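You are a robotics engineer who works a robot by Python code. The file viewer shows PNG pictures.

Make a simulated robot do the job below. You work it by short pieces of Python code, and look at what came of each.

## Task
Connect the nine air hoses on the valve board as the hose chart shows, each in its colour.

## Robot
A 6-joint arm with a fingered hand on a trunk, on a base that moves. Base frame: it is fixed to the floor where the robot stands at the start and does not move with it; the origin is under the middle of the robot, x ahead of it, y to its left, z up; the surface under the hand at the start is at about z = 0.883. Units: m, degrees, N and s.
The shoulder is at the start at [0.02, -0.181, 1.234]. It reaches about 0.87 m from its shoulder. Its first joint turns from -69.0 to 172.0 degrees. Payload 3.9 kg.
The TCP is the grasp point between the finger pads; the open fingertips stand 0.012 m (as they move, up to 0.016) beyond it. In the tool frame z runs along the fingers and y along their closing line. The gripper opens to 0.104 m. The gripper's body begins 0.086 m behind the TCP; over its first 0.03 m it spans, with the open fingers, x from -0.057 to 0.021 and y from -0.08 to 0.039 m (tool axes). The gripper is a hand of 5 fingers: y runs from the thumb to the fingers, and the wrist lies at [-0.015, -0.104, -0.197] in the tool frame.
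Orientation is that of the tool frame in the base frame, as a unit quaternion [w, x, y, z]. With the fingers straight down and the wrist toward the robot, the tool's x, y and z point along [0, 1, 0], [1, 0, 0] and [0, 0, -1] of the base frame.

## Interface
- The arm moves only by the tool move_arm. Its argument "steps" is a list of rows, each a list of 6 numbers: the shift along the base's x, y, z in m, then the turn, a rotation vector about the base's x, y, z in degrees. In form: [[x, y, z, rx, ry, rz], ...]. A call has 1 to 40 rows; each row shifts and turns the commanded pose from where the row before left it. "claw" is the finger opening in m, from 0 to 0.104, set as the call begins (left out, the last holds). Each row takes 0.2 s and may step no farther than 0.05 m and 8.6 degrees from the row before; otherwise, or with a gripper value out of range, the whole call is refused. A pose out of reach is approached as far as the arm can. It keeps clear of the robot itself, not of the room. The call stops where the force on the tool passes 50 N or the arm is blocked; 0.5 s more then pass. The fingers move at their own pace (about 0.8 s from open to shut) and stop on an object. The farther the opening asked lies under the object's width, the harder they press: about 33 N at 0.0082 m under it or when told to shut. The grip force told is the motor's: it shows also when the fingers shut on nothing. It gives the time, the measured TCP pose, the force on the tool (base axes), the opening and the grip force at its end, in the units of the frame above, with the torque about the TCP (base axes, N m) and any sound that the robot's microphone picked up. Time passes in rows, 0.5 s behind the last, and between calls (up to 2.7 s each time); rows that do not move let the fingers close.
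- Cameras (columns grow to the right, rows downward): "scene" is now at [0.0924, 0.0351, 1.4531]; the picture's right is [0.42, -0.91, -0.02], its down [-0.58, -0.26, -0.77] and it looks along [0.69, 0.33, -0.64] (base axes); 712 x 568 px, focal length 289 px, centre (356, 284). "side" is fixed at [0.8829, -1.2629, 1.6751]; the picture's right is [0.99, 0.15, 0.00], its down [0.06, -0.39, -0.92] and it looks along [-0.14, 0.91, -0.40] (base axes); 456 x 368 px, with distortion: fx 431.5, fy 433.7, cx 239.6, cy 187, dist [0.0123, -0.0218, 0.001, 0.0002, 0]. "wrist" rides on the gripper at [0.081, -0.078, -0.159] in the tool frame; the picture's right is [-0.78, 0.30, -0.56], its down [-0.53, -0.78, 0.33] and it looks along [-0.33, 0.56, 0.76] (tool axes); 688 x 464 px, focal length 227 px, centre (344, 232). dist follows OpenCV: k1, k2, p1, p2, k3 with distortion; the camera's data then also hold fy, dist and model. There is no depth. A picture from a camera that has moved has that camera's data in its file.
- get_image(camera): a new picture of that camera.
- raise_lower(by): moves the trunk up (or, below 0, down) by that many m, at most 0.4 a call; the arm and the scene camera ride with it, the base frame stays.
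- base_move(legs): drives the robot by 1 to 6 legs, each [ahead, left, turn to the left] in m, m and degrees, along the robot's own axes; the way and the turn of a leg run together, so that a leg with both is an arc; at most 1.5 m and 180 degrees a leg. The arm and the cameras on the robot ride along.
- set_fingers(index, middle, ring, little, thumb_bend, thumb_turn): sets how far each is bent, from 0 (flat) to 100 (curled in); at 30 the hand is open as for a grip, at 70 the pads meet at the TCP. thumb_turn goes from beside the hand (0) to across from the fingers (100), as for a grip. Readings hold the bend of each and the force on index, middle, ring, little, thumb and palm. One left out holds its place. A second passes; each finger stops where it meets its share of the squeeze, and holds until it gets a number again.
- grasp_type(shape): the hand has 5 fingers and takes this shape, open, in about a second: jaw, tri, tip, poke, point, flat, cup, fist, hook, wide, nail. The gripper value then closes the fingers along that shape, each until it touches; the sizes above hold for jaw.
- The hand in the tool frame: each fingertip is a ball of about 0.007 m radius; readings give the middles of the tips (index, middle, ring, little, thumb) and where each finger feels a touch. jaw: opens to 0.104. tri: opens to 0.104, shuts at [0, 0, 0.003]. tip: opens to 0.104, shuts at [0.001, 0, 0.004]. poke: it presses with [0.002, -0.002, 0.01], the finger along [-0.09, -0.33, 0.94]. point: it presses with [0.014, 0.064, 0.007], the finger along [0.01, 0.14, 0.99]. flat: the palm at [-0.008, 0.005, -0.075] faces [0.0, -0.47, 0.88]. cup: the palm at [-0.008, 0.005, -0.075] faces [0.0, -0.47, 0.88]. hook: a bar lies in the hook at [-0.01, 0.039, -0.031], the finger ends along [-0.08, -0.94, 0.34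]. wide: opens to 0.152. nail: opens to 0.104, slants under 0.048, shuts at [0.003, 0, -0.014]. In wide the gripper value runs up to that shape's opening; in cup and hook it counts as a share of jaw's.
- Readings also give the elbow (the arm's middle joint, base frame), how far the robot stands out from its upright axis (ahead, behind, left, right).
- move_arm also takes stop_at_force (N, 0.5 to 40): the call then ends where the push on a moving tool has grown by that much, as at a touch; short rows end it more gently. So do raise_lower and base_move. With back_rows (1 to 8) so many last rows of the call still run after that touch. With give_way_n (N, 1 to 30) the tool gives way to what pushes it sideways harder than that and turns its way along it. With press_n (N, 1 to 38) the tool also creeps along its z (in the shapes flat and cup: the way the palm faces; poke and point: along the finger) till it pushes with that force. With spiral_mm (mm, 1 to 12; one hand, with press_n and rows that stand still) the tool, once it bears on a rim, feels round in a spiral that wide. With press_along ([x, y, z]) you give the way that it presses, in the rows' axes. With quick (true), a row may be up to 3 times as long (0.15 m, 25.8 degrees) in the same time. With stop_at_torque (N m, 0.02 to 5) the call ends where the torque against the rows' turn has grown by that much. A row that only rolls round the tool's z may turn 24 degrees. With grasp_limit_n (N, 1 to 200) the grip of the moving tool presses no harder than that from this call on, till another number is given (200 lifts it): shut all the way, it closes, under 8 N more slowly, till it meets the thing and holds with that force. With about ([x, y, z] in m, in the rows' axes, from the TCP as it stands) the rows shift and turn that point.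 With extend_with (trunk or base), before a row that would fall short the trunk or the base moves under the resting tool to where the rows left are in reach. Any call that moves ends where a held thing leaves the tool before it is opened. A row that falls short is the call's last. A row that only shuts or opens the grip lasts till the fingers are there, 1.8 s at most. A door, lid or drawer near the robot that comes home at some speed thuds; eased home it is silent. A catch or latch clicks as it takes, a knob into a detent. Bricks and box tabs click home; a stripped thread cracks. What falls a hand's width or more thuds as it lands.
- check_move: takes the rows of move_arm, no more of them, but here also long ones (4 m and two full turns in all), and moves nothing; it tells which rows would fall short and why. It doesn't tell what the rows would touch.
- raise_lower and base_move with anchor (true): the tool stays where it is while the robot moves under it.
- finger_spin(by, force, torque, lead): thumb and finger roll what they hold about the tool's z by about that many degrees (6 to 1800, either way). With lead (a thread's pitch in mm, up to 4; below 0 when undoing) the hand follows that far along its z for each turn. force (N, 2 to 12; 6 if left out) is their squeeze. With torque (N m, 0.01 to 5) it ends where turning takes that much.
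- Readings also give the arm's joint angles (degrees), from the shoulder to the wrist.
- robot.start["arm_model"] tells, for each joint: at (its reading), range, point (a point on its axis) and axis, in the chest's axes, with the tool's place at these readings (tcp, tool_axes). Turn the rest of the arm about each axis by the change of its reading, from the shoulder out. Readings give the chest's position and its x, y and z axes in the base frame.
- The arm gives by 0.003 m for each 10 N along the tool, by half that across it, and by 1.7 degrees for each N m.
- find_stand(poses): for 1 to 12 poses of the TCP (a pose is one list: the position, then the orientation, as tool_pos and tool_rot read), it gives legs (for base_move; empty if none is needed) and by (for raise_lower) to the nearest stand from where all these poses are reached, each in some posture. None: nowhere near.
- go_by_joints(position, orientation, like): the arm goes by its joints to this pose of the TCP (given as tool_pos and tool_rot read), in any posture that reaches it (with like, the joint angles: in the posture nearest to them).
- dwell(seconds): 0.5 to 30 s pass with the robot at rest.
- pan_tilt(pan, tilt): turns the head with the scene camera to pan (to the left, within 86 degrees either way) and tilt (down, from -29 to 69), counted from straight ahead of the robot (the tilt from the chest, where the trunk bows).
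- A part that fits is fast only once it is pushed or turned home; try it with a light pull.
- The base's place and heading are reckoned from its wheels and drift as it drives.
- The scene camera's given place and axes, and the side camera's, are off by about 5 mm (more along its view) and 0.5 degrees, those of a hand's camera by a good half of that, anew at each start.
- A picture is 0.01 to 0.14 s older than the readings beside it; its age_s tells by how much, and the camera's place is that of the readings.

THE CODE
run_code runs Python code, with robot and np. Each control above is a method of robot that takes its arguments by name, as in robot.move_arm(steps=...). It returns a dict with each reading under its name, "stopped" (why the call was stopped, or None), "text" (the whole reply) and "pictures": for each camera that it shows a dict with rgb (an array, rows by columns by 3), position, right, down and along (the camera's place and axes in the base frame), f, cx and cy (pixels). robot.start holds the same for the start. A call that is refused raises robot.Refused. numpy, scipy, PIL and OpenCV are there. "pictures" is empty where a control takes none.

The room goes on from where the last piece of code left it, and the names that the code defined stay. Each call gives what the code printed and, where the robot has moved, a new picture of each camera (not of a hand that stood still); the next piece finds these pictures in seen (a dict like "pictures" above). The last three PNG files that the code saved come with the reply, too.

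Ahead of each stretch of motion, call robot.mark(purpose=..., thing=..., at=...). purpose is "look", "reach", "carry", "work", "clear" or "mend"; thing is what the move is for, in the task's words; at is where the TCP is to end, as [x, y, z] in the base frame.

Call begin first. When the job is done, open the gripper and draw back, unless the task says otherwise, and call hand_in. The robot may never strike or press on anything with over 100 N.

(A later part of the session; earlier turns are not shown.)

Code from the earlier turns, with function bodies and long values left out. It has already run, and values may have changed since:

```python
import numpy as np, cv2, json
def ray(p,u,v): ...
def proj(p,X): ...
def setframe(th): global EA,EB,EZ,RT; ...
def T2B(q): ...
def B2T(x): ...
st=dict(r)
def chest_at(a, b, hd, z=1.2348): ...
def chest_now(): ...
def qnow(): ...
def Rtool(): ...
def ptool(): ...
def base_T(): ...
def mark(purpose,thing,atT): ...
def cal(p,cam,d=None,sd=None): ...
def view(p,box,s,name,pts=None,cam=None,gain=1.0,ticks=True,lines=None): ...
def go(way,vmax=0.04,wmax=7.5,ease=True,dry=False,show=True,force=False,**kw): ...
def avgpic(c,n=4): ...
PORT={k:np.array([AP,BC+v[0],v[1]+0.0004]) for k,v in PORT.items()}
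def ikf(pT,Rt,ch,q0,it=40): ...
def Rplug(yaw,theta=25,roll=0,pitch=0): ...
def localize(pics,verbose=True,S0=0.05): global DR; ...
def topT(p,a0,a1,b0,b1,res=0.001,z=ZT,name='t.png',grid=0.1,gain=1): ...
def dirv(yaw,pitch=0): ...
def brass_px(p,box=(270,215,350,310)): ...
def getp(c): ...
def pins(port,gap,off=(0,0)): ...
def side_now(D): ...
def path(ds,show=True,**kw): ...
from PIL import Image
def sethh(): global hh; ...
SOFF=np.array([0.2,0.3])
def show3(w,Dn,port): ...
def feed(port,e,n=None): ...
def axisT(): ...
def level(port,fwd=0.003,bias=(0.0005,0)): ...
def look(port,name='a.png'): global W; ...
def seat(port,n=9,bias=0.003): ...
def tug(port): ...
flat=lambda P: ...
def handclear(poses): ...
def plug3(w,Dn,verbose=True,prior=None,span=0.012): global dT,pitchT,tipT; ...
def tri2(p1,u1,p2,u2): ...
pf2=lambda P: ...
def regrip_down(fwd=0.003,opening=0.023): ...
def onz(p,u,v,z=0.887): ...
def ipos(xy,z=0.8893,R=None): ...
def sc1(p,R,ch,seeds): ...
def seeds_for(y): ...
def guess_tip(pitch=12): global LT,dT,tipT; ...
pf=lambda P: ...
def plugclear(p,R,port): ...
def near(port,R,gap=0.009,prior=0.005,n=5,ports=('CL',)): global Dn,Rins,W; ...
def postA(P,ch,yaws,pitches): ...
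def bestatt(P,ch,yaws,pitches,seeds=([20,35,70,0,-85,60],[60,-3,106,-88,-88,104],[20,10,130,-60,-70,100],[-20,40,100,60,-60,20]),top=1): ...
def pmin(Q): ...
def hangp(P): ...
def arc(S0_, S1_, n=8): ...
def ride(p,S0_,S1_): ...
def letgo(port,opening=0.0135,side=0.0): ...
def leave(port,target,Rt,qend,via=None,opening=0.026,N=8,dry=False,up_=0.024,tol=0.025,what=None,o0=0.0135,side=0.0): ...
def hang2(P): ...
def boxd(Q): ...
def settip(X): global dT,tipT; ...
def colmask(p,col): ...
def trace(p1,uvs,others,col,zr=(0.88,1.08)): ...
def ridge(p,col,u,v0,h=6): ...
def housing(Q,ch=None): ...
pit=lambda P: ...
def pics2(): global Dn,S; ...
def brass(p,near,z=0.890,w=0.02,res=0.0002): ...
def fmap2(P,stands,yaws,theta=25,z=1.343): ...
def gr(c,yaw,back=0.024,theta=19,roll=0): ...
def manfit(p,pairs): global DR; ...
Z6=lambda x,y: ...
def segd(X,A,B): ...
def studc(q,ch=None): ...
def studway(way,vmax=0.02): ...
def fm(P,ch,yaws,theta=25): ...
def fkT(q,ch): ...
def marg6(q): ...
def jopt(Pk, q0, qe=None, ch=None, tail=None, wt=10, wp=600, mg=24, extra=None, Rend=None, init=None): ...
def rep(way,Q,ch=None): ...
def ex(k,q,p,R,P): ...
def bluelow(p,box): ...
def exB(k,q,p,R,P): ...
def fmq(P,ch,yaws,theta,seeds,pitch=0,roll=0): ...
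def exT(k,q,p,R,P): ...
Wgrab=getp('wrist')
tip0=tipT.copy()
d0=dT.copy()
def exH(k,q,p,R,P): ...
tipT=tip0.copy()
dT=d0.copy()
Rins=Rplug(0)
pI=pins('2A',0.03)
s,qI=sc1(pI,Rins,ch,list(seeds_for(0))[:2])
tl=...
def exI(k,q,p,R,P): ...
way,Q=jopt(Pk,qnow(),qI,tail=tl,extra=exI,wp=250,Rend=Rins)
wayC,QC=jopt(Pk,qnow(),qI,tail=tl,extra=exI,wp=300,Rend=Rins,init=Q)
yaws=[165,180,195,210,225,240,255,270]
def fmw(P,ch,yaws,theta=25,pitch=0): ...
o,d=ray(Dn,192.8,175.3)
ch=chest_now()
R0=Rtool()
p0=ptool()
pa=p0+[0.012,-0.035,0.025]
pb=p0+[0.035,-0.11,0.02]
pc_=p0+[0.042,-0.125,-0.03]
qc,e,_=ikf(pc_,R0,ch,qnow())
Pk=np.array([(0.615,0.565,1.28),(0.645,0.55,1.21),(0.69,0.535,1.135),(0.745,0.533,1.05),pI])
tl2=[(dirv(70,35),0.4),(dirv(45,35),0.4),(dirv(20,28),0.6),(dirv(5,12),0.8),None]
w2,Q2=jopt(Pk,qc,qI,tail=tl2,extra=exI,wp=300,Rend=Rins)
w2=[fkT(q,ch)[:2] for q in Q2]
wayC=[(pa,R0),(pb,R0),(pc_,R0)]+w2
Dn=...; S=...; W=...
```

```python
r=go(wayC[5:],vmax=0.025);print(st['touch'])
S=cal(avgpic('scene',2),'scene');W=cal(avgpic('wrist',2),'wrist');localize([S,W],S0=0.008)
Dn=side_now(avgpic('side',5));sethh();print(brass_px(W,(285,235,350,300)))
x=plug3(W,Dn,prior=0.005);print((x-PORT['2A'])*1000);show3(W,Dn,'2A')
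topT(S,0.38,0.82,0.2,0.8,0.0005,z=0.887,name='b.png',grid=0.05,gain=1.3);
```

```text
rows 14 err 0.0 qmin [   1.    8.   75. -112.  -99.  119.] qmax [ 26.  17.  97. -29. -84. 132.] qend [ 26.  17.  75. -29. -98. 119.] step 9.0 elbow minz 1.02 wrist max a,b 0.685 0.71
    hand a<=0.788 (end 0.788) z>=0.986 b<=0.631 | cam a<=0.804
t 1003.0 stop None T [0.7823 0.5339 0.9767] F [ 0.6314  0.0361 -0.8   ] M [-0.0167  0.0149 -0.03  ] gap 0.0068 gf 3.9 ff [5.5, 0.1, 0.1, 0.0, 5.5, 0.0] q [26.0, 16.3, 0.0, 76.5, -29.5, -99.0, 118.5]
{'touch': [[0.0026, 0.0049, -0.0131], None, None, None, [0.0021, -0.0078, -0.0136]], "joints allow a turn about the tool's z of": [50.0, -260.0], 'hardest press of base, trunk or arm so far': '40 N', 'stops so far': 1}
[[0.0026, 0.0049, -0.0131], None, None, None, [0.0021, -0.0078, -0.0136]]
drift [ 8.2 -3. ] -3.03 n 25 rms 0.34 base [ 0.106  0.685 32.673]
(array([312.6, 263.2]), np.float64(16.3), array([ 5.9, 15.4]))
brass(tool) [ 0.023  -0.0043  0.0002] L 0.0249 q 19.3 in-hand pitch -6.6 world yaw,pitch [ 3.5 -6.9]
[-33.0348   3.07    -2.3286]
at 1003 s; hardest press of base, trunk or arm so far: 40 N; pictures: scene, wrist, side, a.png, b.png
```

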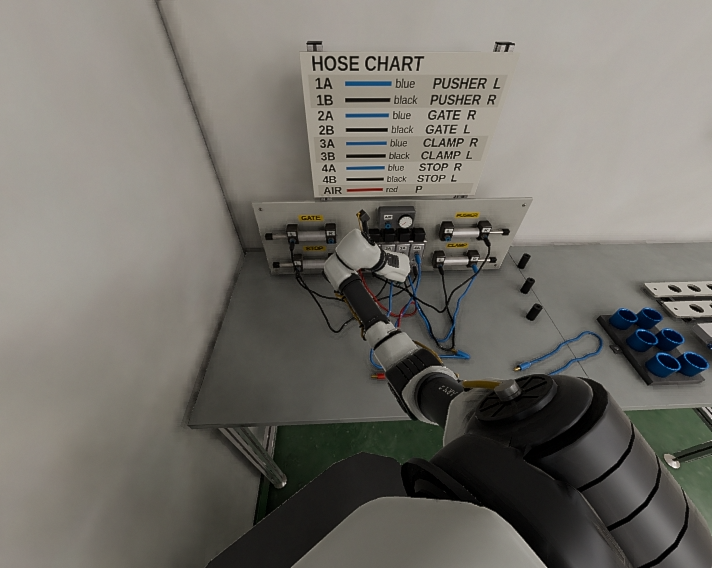

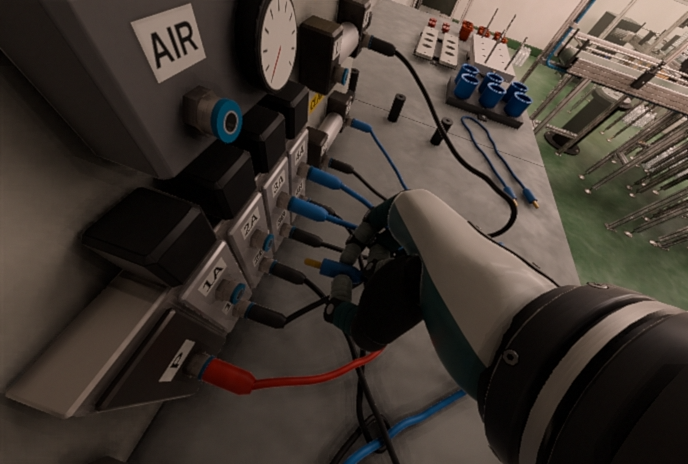

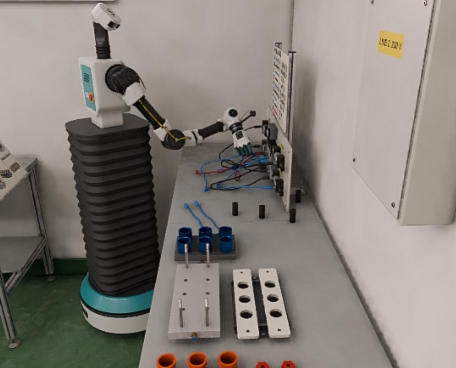

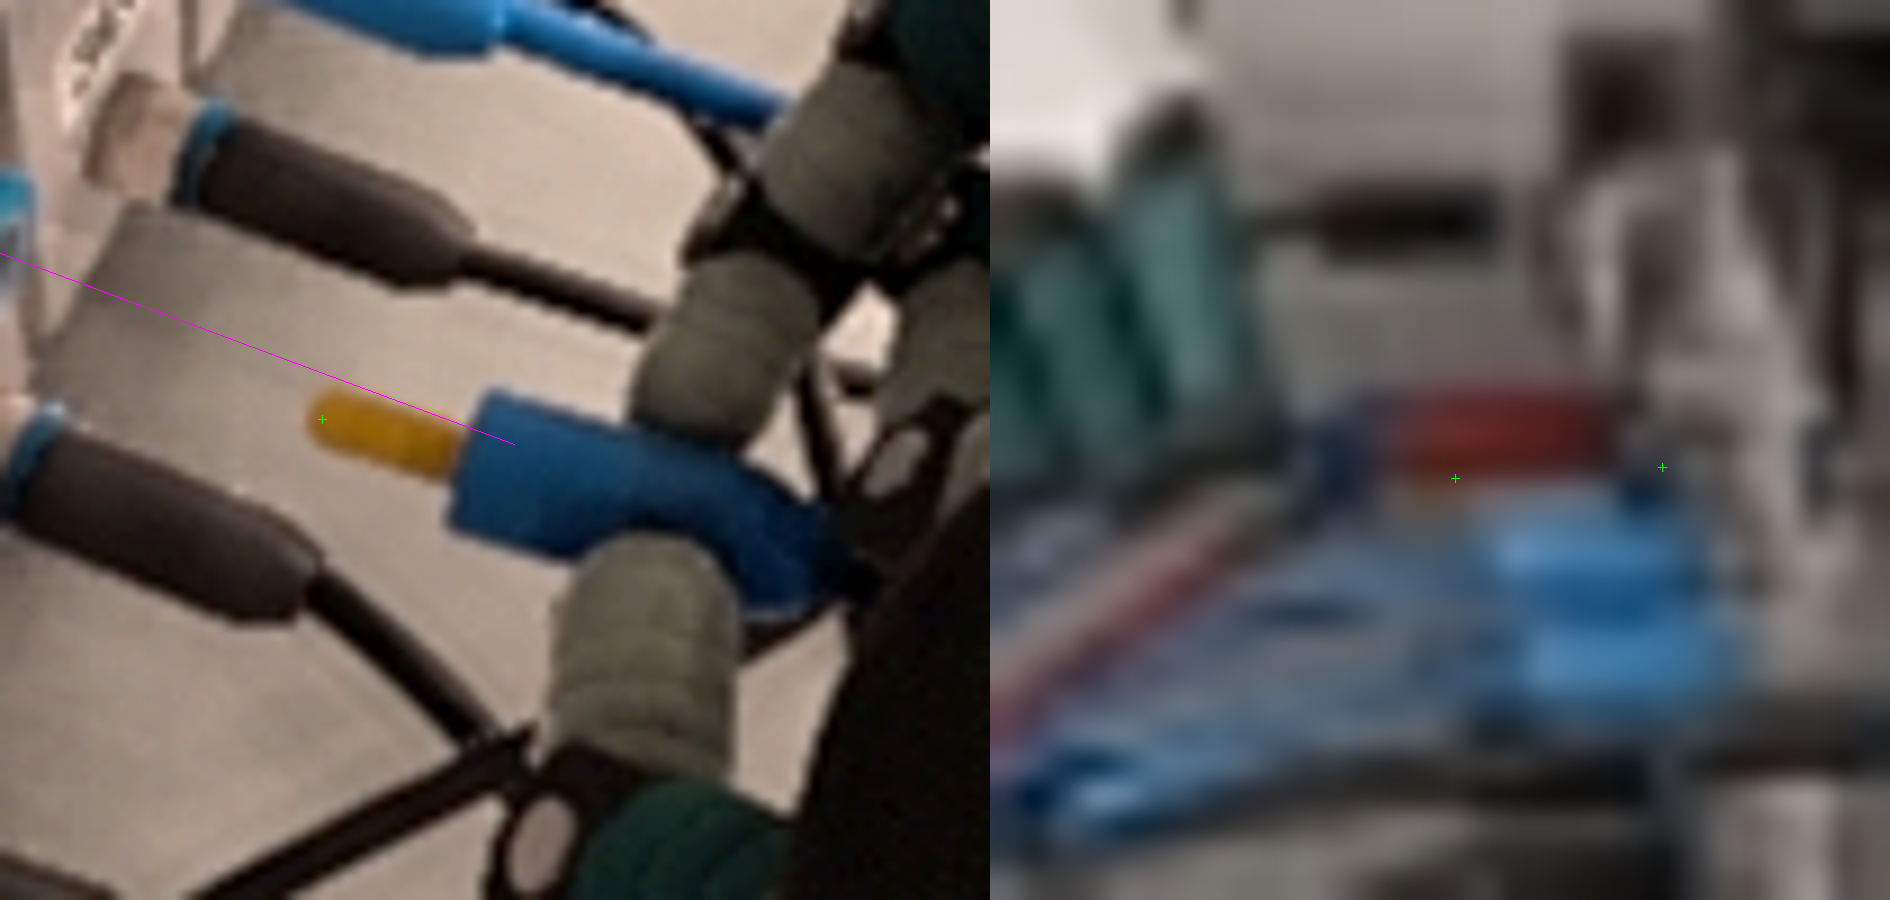

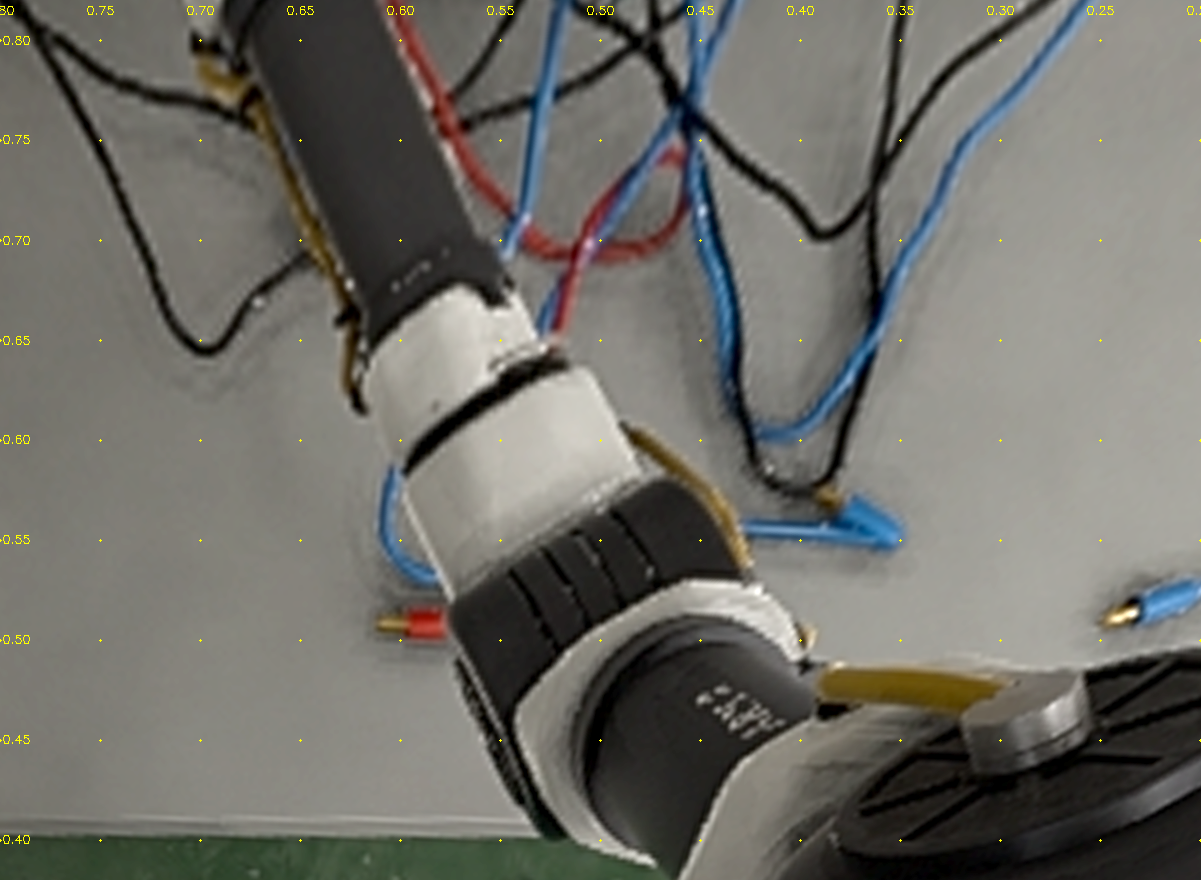

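```python
for roll in (0,-6,-12,-18):
  for pitch in (7,):
    R=Rplug(-3,roll=roll,pitch=pitch);p=PORT['2A']+[0.016,0,0]-R@tipT;v=R@dT
    q,e,pts=ikf(p,R,chest_now(),qnow());Cm=p+R@np.array([0.087,-0.084,-0.168])
    print(roll,pitch,np.degrees([np.arctan2(v[1],v[0]),np.arcsin(v[2])]).round(1),{k:round(plugclear(p,R,k),4) for k in ('3A','4A','3B','2B','1B','P')},q.round(),handclear([(p,R)])[0],Cm.round(3))
print(SOFF,Rins.round(2))
u=proj(Dn,T2B(ptool()+Rtool()@tipT));print(u)
a=Dn['rgb'][int(u[1])-6:int(u[1])+7,int(u[0])-8:int(u[0])+6].astype(int);print(int(u[0])-8,int(u[1])-6);print(((a[...,0]+a[...,1])//2-a[...,2]))
```

```text
0 7 [ 0.7 -0. ] {'3A': np.float64(0.0161), '4A': np.float64(0.0313), '3B': np.float64(0.0419), '2B': np.float64(0.0456), '1B': np.float64(0.0445), 'P': np.float64(0.0419)} [ 32.  16.  62. -33. -89. 127.] hand a<=0.837 (end 0.837) z>=0.980 b<=0.597 | cam a<=0.835 [0.821 0.617 1.166]
-6 7 [-0.  -0.4] {'3A': np.float64(0.0158), '4A': np.float64(0.0391), '3B': np.float64(0.0459), '2B': np.float64(0.0444), '1B': np.float64(0.0396), 'P': np.float64(0.0393)} [ 34.  15.  58. -40. -88. 128.] hand a<=0.838 (end 0.838) z>=0.984 b<=0.604 | cam a<=0.838 [0.824 0.635 1.157]
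-12 7 [-0.8 -0.7] {'3A': np.float64(0.0165), '4A': np.float64(0.047), '3B': np.float64(0.0499), '2B': np.float64(0.043), '1B': np.float64(0.0347), 'P': np.float64(0.0375)} [ 36.  13.  52. -47. -88. 129.] hand a<=0.838 (end 0.838) z>=0.980 b<=0.611 | cam a<=0.840 [0.826 0.652 1.146]
-18 7 [-1.6 -0.9] {'3A': np.float64(0.0179), '4A': np.float64(0.052), '3B': np.float64(0.0539), '2B': np.float64(0.0417), '1B': np.float64(0.0298), 'P': np.float64(0.0368)} [ 38.  12.  46. -53. -88. 130.] hand a<=0.838 (end 0.838) z>=0.975 b<=0.616 | cam a<=0.842 [0.828 0.668 1.133]
[0.2 0.3] [[ 0.91  0.    0.42]
 [ 0.   -1.    0.  ]
 [ 0.42  0.   -0.91]]
[258.3466 155.2198]
250 149
[[-10  -5   1   5   6   6   6   5   5   5   5   5   6   6]
 [-10  -5   0   4   4   4   3   4   5   5   4   4   5   5]
 [ -9  -5  -1   1   1   0   1   4   7   7   8   7   7   5]
 [ -5  -4  -3  -5  -7  -6   0   9  16  17  17  15  13   7]
 [ -1  -2  -5 -11 -15 -11   3  16  23  24  22  20  15   7]
 [  1   0  -4 -12 -16 -11   5  18  23  20  16  12   7   0]
 [  2   1  -2  -8 -13  -9   4  14  13   5  -3 -10 -14 -18]
 [  6   3  -1  -7 -12 -10  -6  -2  -7 -18 -31 -39 -42 -43]
 [  8   3  -5 -13 -18 -21 -22 -21 -26 -37 -50 -58 -60 -60]
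 [  0  -8 -15 -21 -26 -28 -28 -28 -30 -36 -47 -57 -60 -61]
 [-15 -19 -20 -20 -20 -19 -19 -19 -20 -27 -39 -50 -57 -60]
 [-21 -18 -15 -13 -12 -12 -14 -17 -21 -29 -41 -54 -61 -65]
 [-17 -14 -13 -15 -17 -18 -21 -24 -28 -34 -43 -51 -57 -59]]
at 1003 s; hardest press of base, trunk or arm so far: 40 N; pictures: none, as the robot has not moved
```

```python
Rins=Rplug(-3,roll=-4,pitch=8)
mark('carry','far blue hose plug to port 2A',pins('2A',0.010))
r=go([(pins('2A',0.010),Rins)],vmax=0.012,show=False)
W=cal(avgpic('wrist',2),'wrist');Dn=side_now(avgpic('side',6));sethh()
print(st['touch'],st['finger forces'],(np.array(st['wrist_force'])@RT).round(1),brass_px(W,(295,232,350,290)))
x=plug3(W,Dn,prior=-0.003,span=0.01);print((x-PORT['2A'])*1000);show3(W,Dn,'2A')
```

```text
[[0.0039, 0.0051, -0.0127], None, None, None, [0.0021, -0.0086, -0.0147]] [5.5, 0.0, 0.1, 0.1, 5.6, 0.0] [-0.4  0.4  0.5] (array([312.5, 263.2]), np.float64(16.3), array([ 6.1, 15.3]))
brass(tool) [ 0.0246 -0.0064 -0.0041] L 0.0241 q 46.2 in-hand pitch 2.8 world yaw,pitch [ 5.5 10. ]
[-8.7401  1.2919  5.1937]
at 1004 s; hardest press of base, trunk or arm so far: 40 N; pictures: scene, wrist, side, a.png
```

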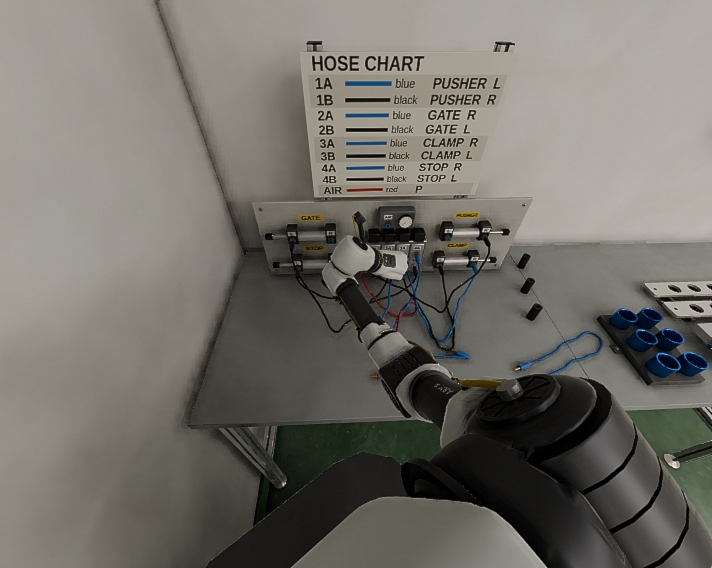

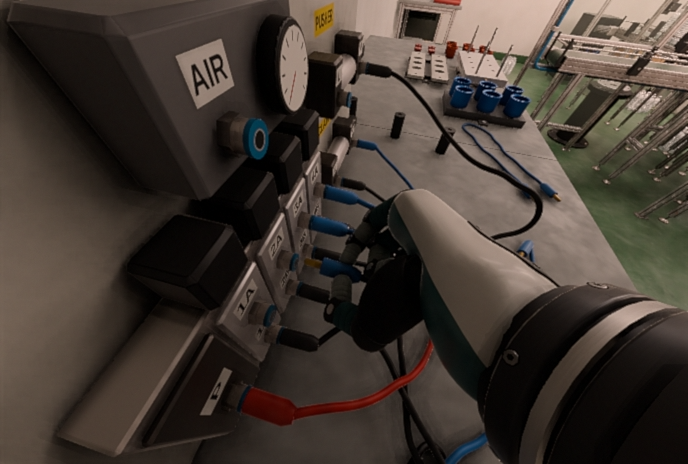

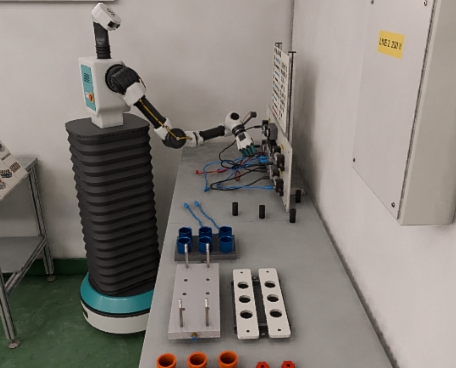

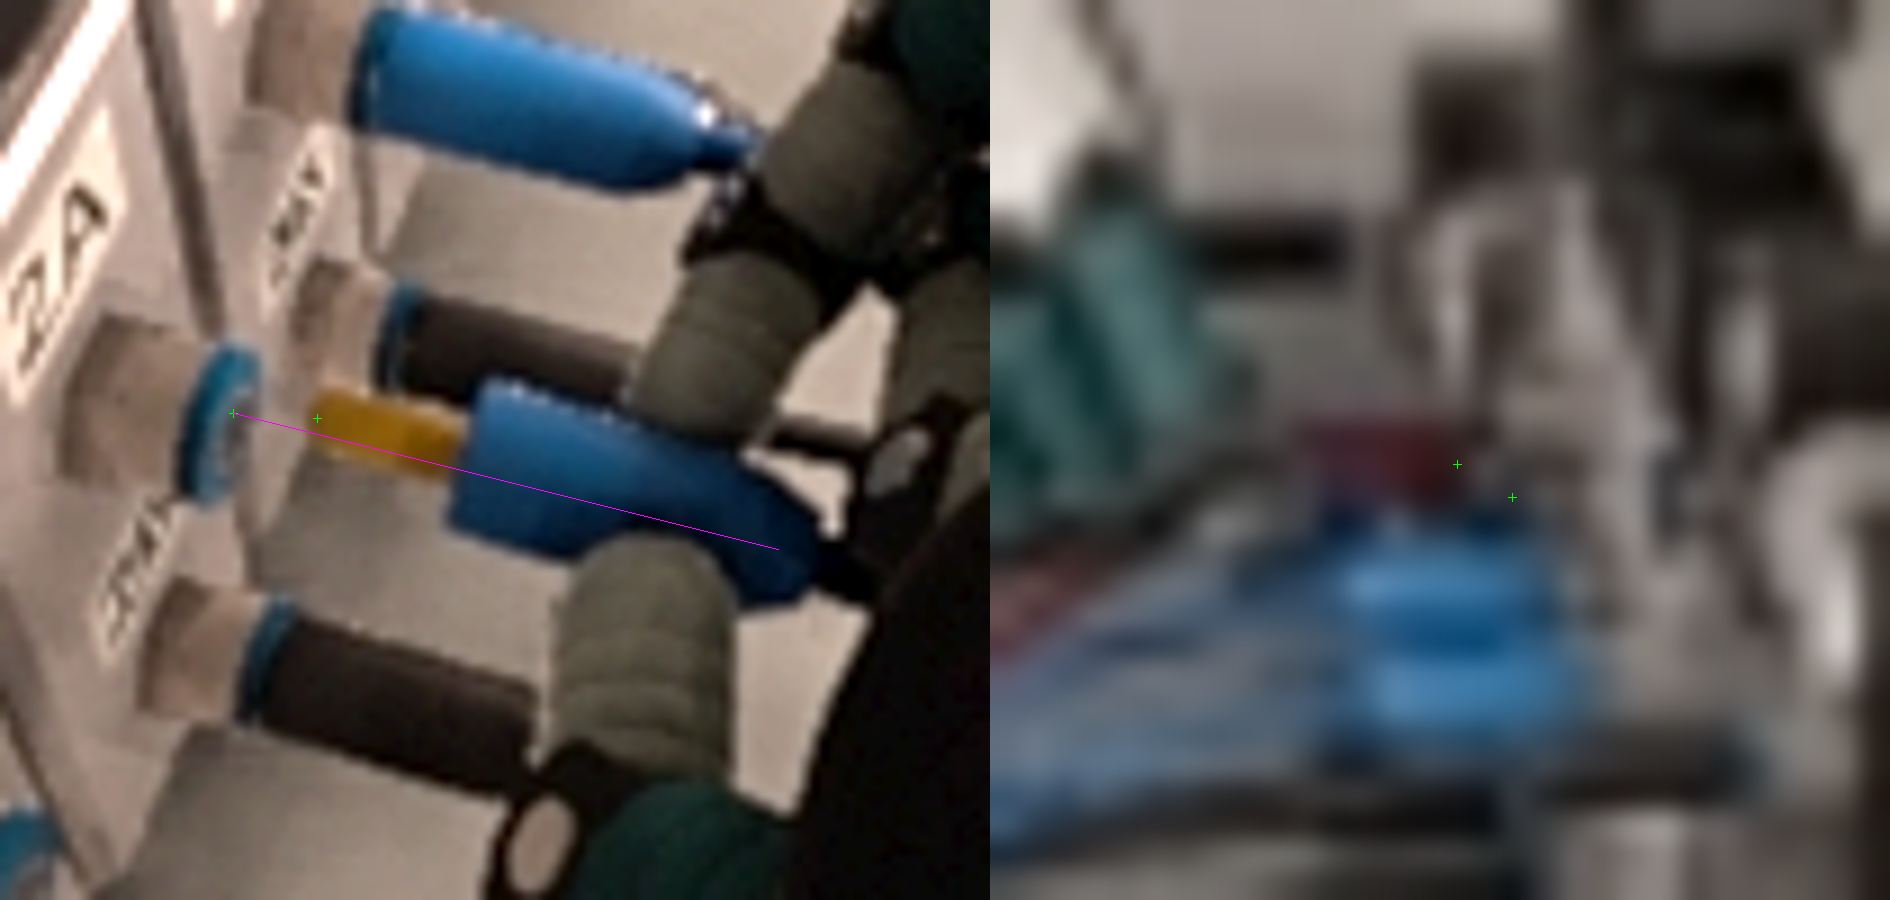

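```python
def bl(w):
    a=cv2.resize(w['rgb'][235:300,295:375].astype(np.float32),None,fx=10,fy=10,interpolation=cv2.INTER_CUBIC);return a
A=bl(Wgrab);B=bl(W)
def mk(a): return ((a[...,2]-a[...,0])/(a[...,2]+a[...,0]+10)>0.15)
def mb(a): return ((a[...,0]-a[...,2])/(a[...,2]+a[...,0]+20)>0.36)
im=(255*np.clip(B/255*2.2,0,1)**0.85).astype(np.uint8).copy();im0=(255*np.clip(A/255*2.2,0,1)**0.85).astype(np.uint8).copy()
for m in (mk(A),mb(A)):
    cs,_=cv2.findContours(m.astype(np.uint8),cv2.RETR_EXTERNAL,cv2.CHAIN_APPROX_NONE);cv2.drawContours(im,cs,-1,(0,255,0),1)
Image.fromarray(np.hstack([im0,im])).save('a.png')
print(tip0,d0)
```

```text
[ 0.034  -0.0037  0.0013] [ 0.9021 -0.0413  0.4295]
at 1004 s; hardest press of base, trunk or arm so far: 40 N; pictures: a.png
```

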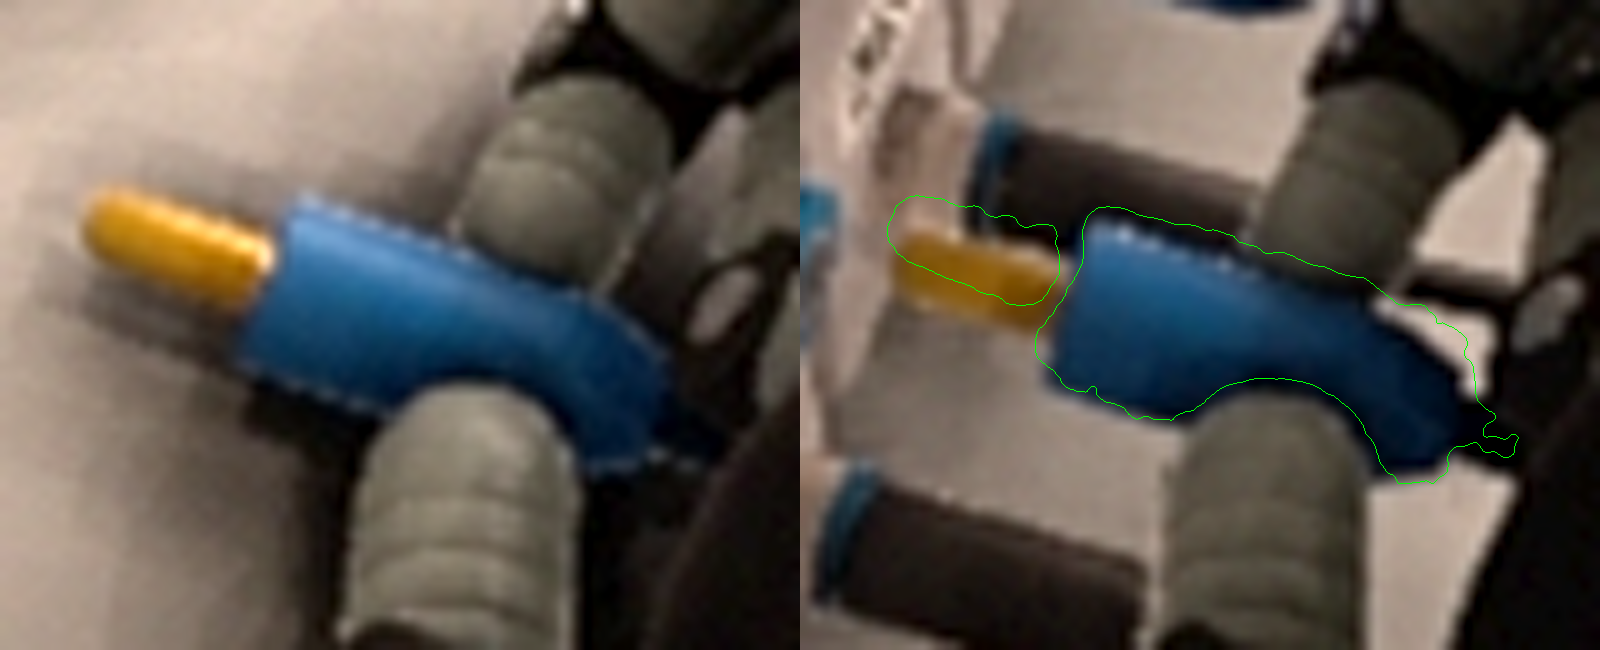

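```python
x=plug3(W,None,prior=-0.003);e=x-PORT['2A'];print(e*1000)
mark('work','push the blue hose into port 2A',pins('2A',-0.016))
x=feed('2A',e);look('2A')
```

```text
brass(tool) [ 0.0234 -0.0048 -0.0007] L 0.0244 q None in-hand pitch -5.8 world yaw,pitch [0.8 1.8]
[-7.8563 -1.1908  0.7308]
feed: stop True tip-port [-1.7  0.4 -0.8] F [-2.7 -0.1 -0.8]
brass (array([313.6, 264. ]), np.float64(16.8), array([ 6. , 14.2]))
at 1006 s; hardest press of base, trunk or arm so far: 40 N; pictures: scene, wrist, side, a.png
```

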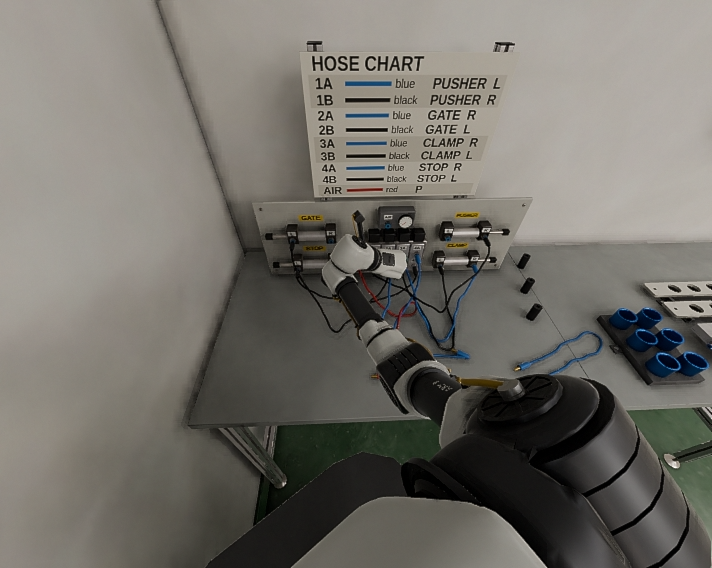

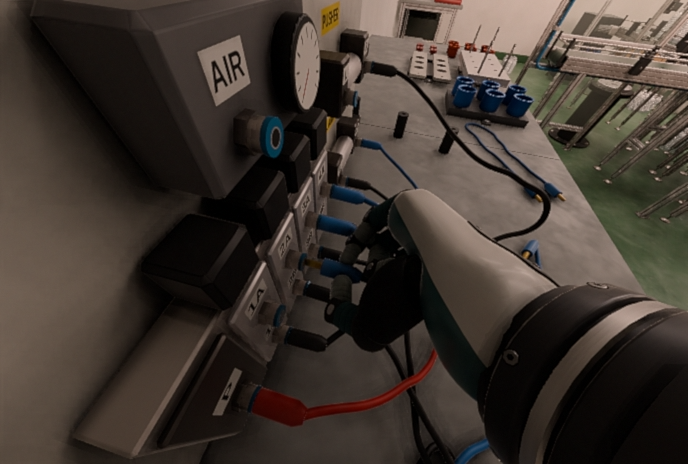

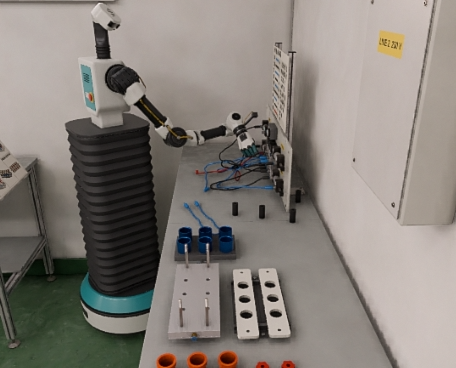

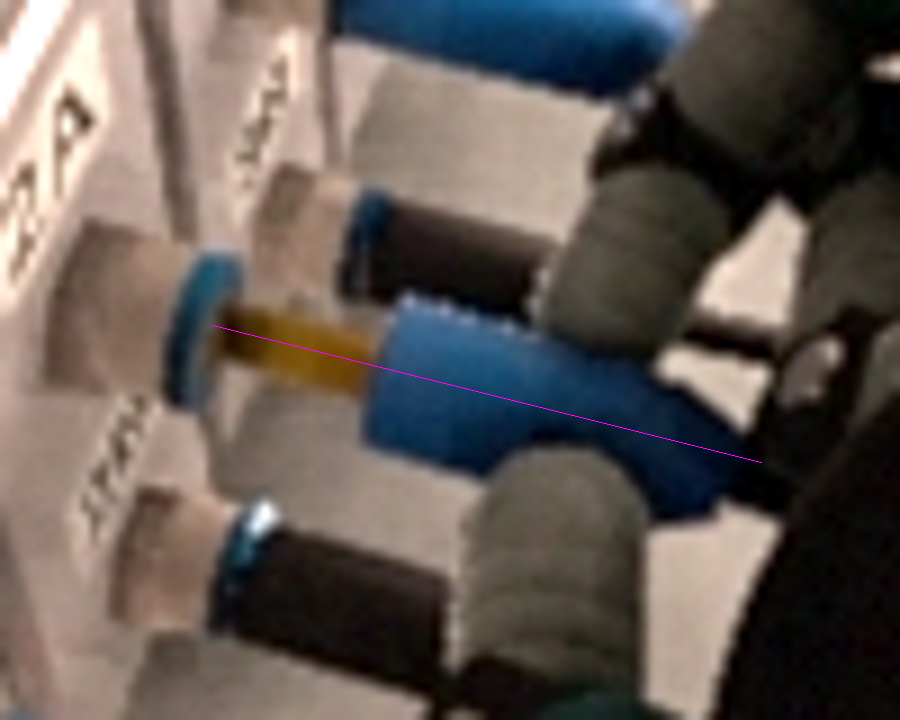

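```python
r=path([[-0.002,0,0],[0,0.0008,0.0032],[0,0,0]],show=False);W=getp('wrist')
x=plug3(W,None,prior=-0.006);e=x-PORT['2A'];print(e*1000,brass_px(W,(295,232,350,290)))
x=feed('2A',np.array([e[0],e[1],0.0]),n=7);look('2A')
```

```text
brass(tool) [ 0.0225 -0.0026  0.0023] L 0.0253 q None in-hand pitch -12.3 world yaw,pitch [-5.1 -4.3]
[-2.4231 -2.356   0.0966] (array([312.8, 262.2]), np.float64(18.9), array([ 6.1, 15.6]))
feed: stop True tip-port [-1.2  0.8 -1.2] F [-0.2  0.3 -0.4]
brass (array([313.9, 263. ]), np.float64(19.0), array([ 6.1, 13.1]))
at 1008 s; hardest press of base, trunk or arm so far: 40 N; pictures: scene, wrist, side, a.png
```

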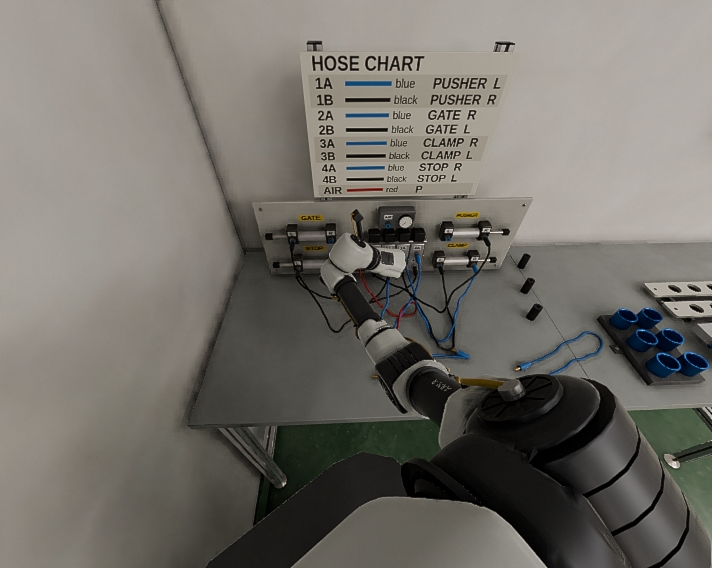

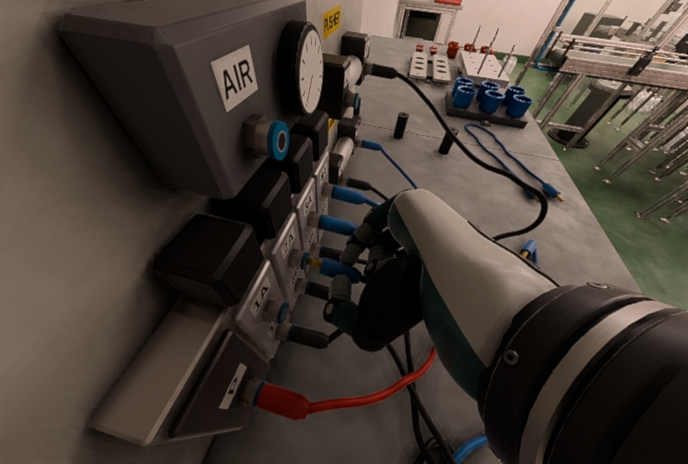

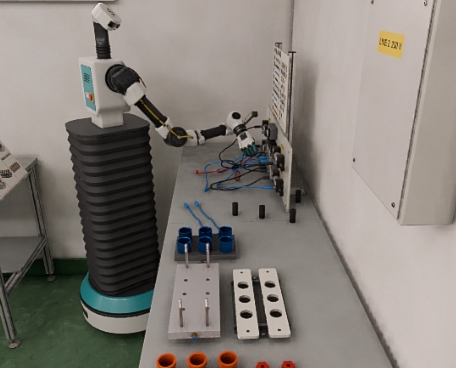

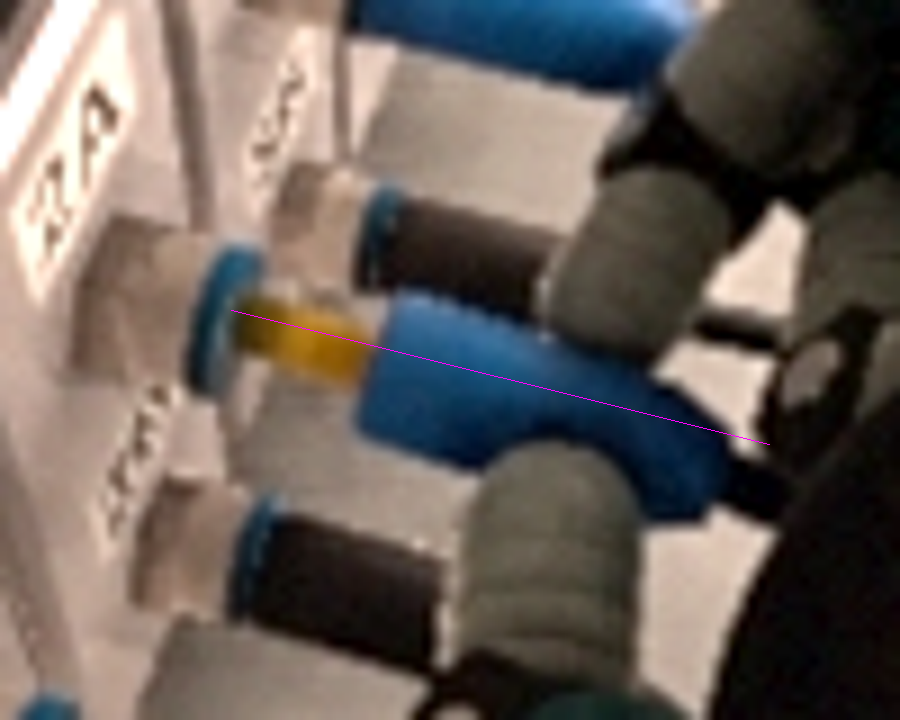

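```python
print((ptool()+Rtool()@axisT()-PORT['2A'])*1000)
level('2A',fwd=0.004,bias=(0.0005,0.0005));look('2A')
```

```text
[-34.3611   1.1231   2.0965]
level [ 4.  -0.6 -1.6] stop False F [-2.2 -0.4 -0.2] [[0.0028, 0.0047, -0.0125], None, None, None, [0.0023, -0.0082, -0.0131]]
brass (array([315.4, 263.2]), np.float64(18.4), array([ 6. , 11.1]))
at 1010 s; hardest press of base, trunk or arm so far: 40 N; pictures: scene, wrist, side, a.png
```

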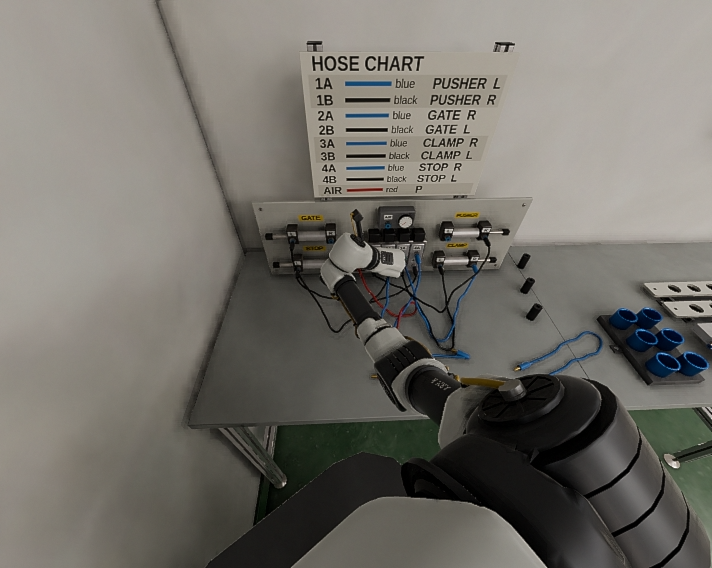

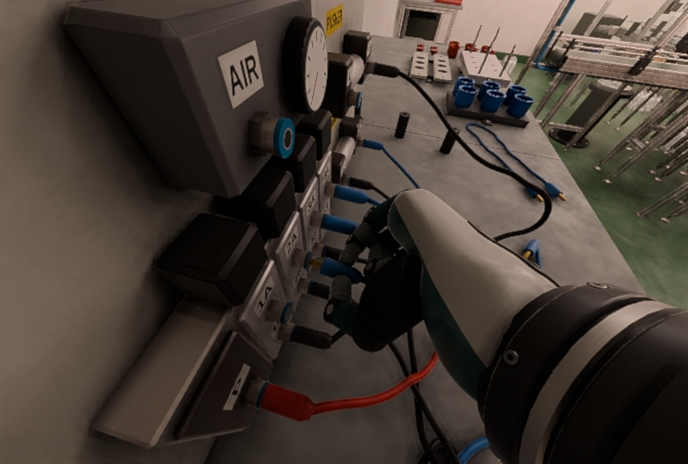

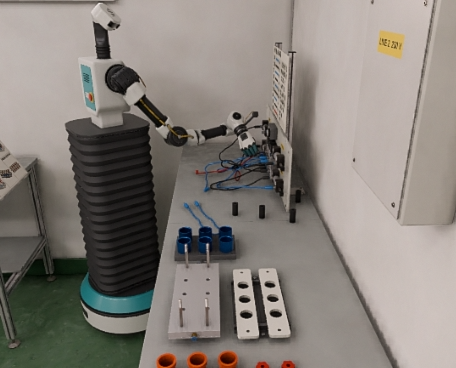

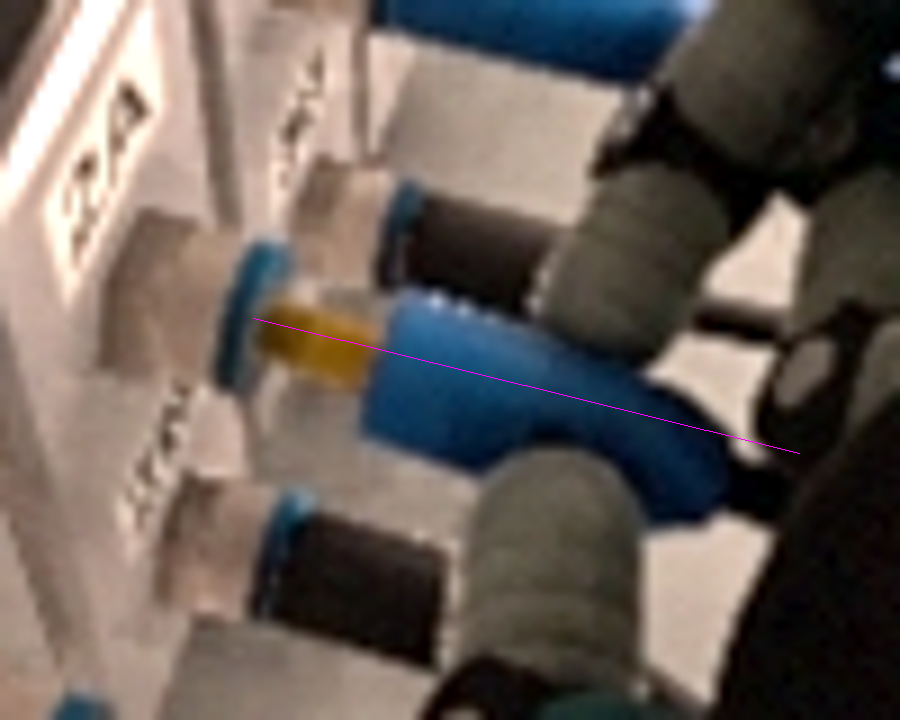

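```python
r=path([[0.001,-0.0008,0.0003],[0.001,-0.0007,0.0002],[0.0015,0,0],[0.0015,0,0]],stop_at_force=4,show=False);print(bool(r['stopped']),(np.array(r['wrist_force'])@RT).round(1),(ptool()+Rtool()@axisT()-PORT['2A'])*1000,r['finger forces']);look('2A')
```

```text
False [-3.8 -0.4 -0.8] [-25.3185   0.8381   2.0965] [8.5, 0.0, 0.0, 0.0, 8.4, 0.0]
brass (array([318.6, 265.5]), np.float64(84.3), array([5.2, 5.5]))
at 1011 s; hardest press of base, trunk or arm so far: 40 N; pictures: scene, wrist, side, a.png
```

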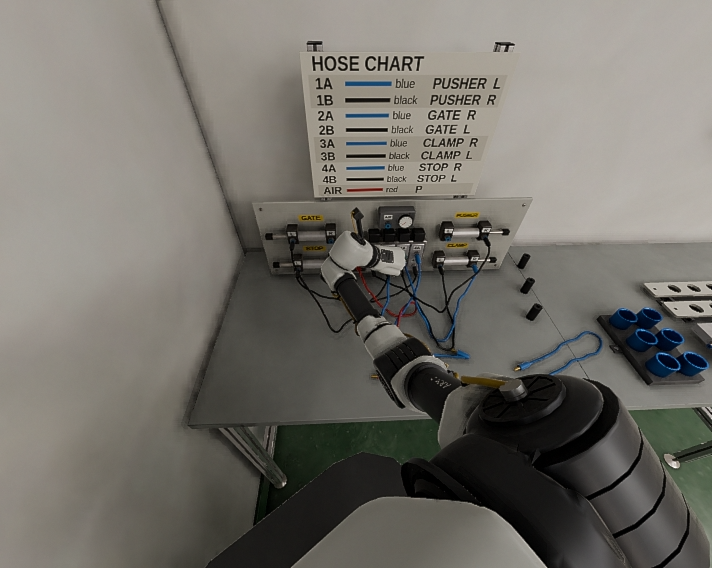

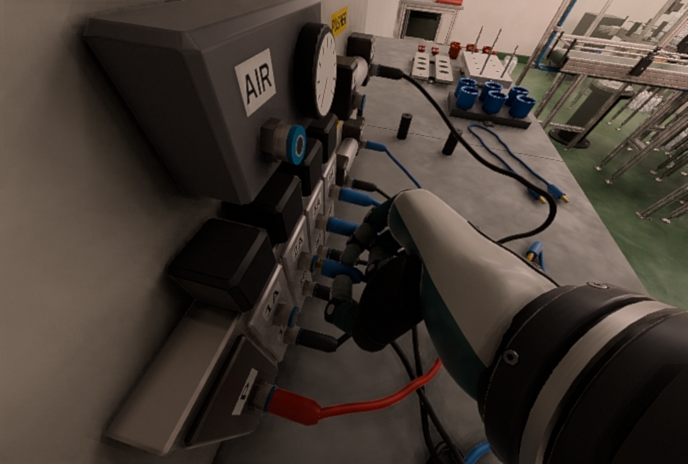

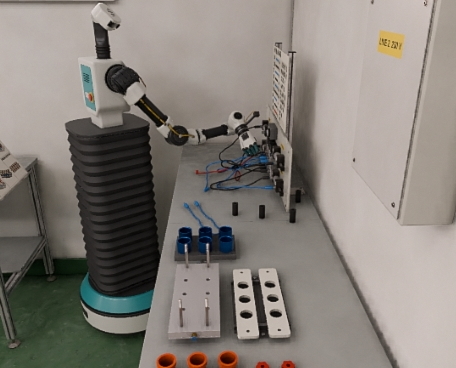

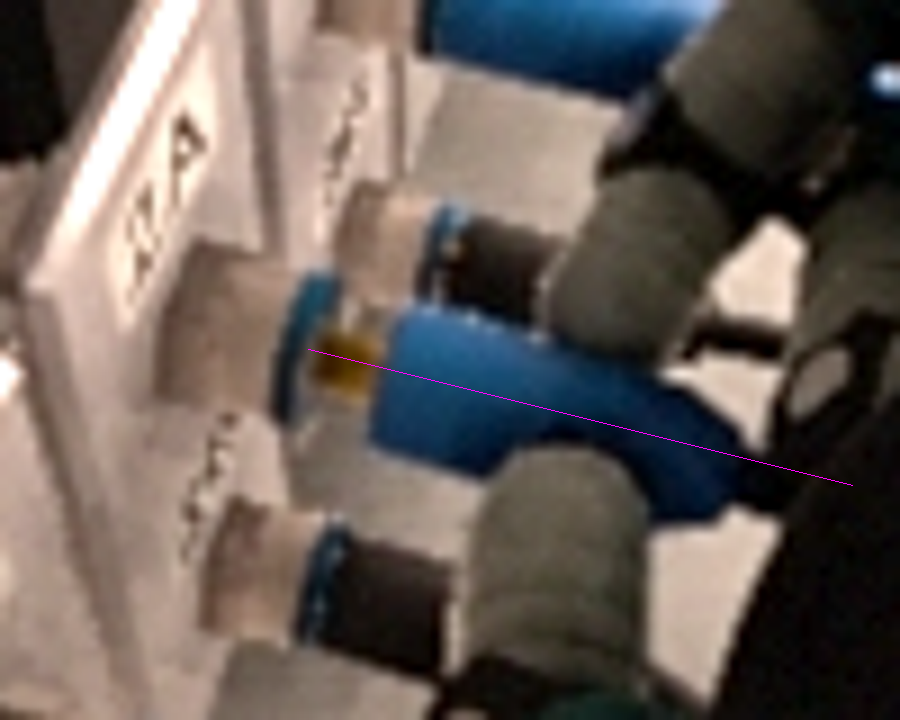

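```python
okk=seat('2A',n=8,bias=0.002);print(okk)
if okk: tug('2A')
```

```text
grip [18.6, 0.0, 0.0, 0.0, 18.7, 0.1] [[0.0016, 0.0051, -0.0104], None, None, None, [0.003, -0.0084, -0.0098]] [-3.5 -0.3 -1. ]
t 1013.3 stop None T [0.8325 0.533  0.9772] F [-16.7606   0.1058  -1.9   ] M [ 0.001  -0.1868  0.    ] gap 0.006 gf 22.4 ff [22.5, 0.0, 0.0, 0.0, 21.6, 0.0] q [33.6, 15.0, 0.0, 58.8, -38.6, -87.8, 128.2]
{'touch': [[0.0024, 0.0046, -0.01], None, None, None, [0.0017, -0.0075, -0.0108]], "joints allow a turn about the tool's z of": [50.0, -280.0], 'heard': 'snap', 'hardest press of base, trunk or arm so far': '40 N', 'stops so far': 1}
brass None
True
pull [ 1.1 -2.4 -0.7] back [-0.012   0.0001 -0.0008]
brass None
at 1014 s; hardest press of base, trunk or arm so far: 40 N; pictures: scene, wrist, side, a.png, b.png
```

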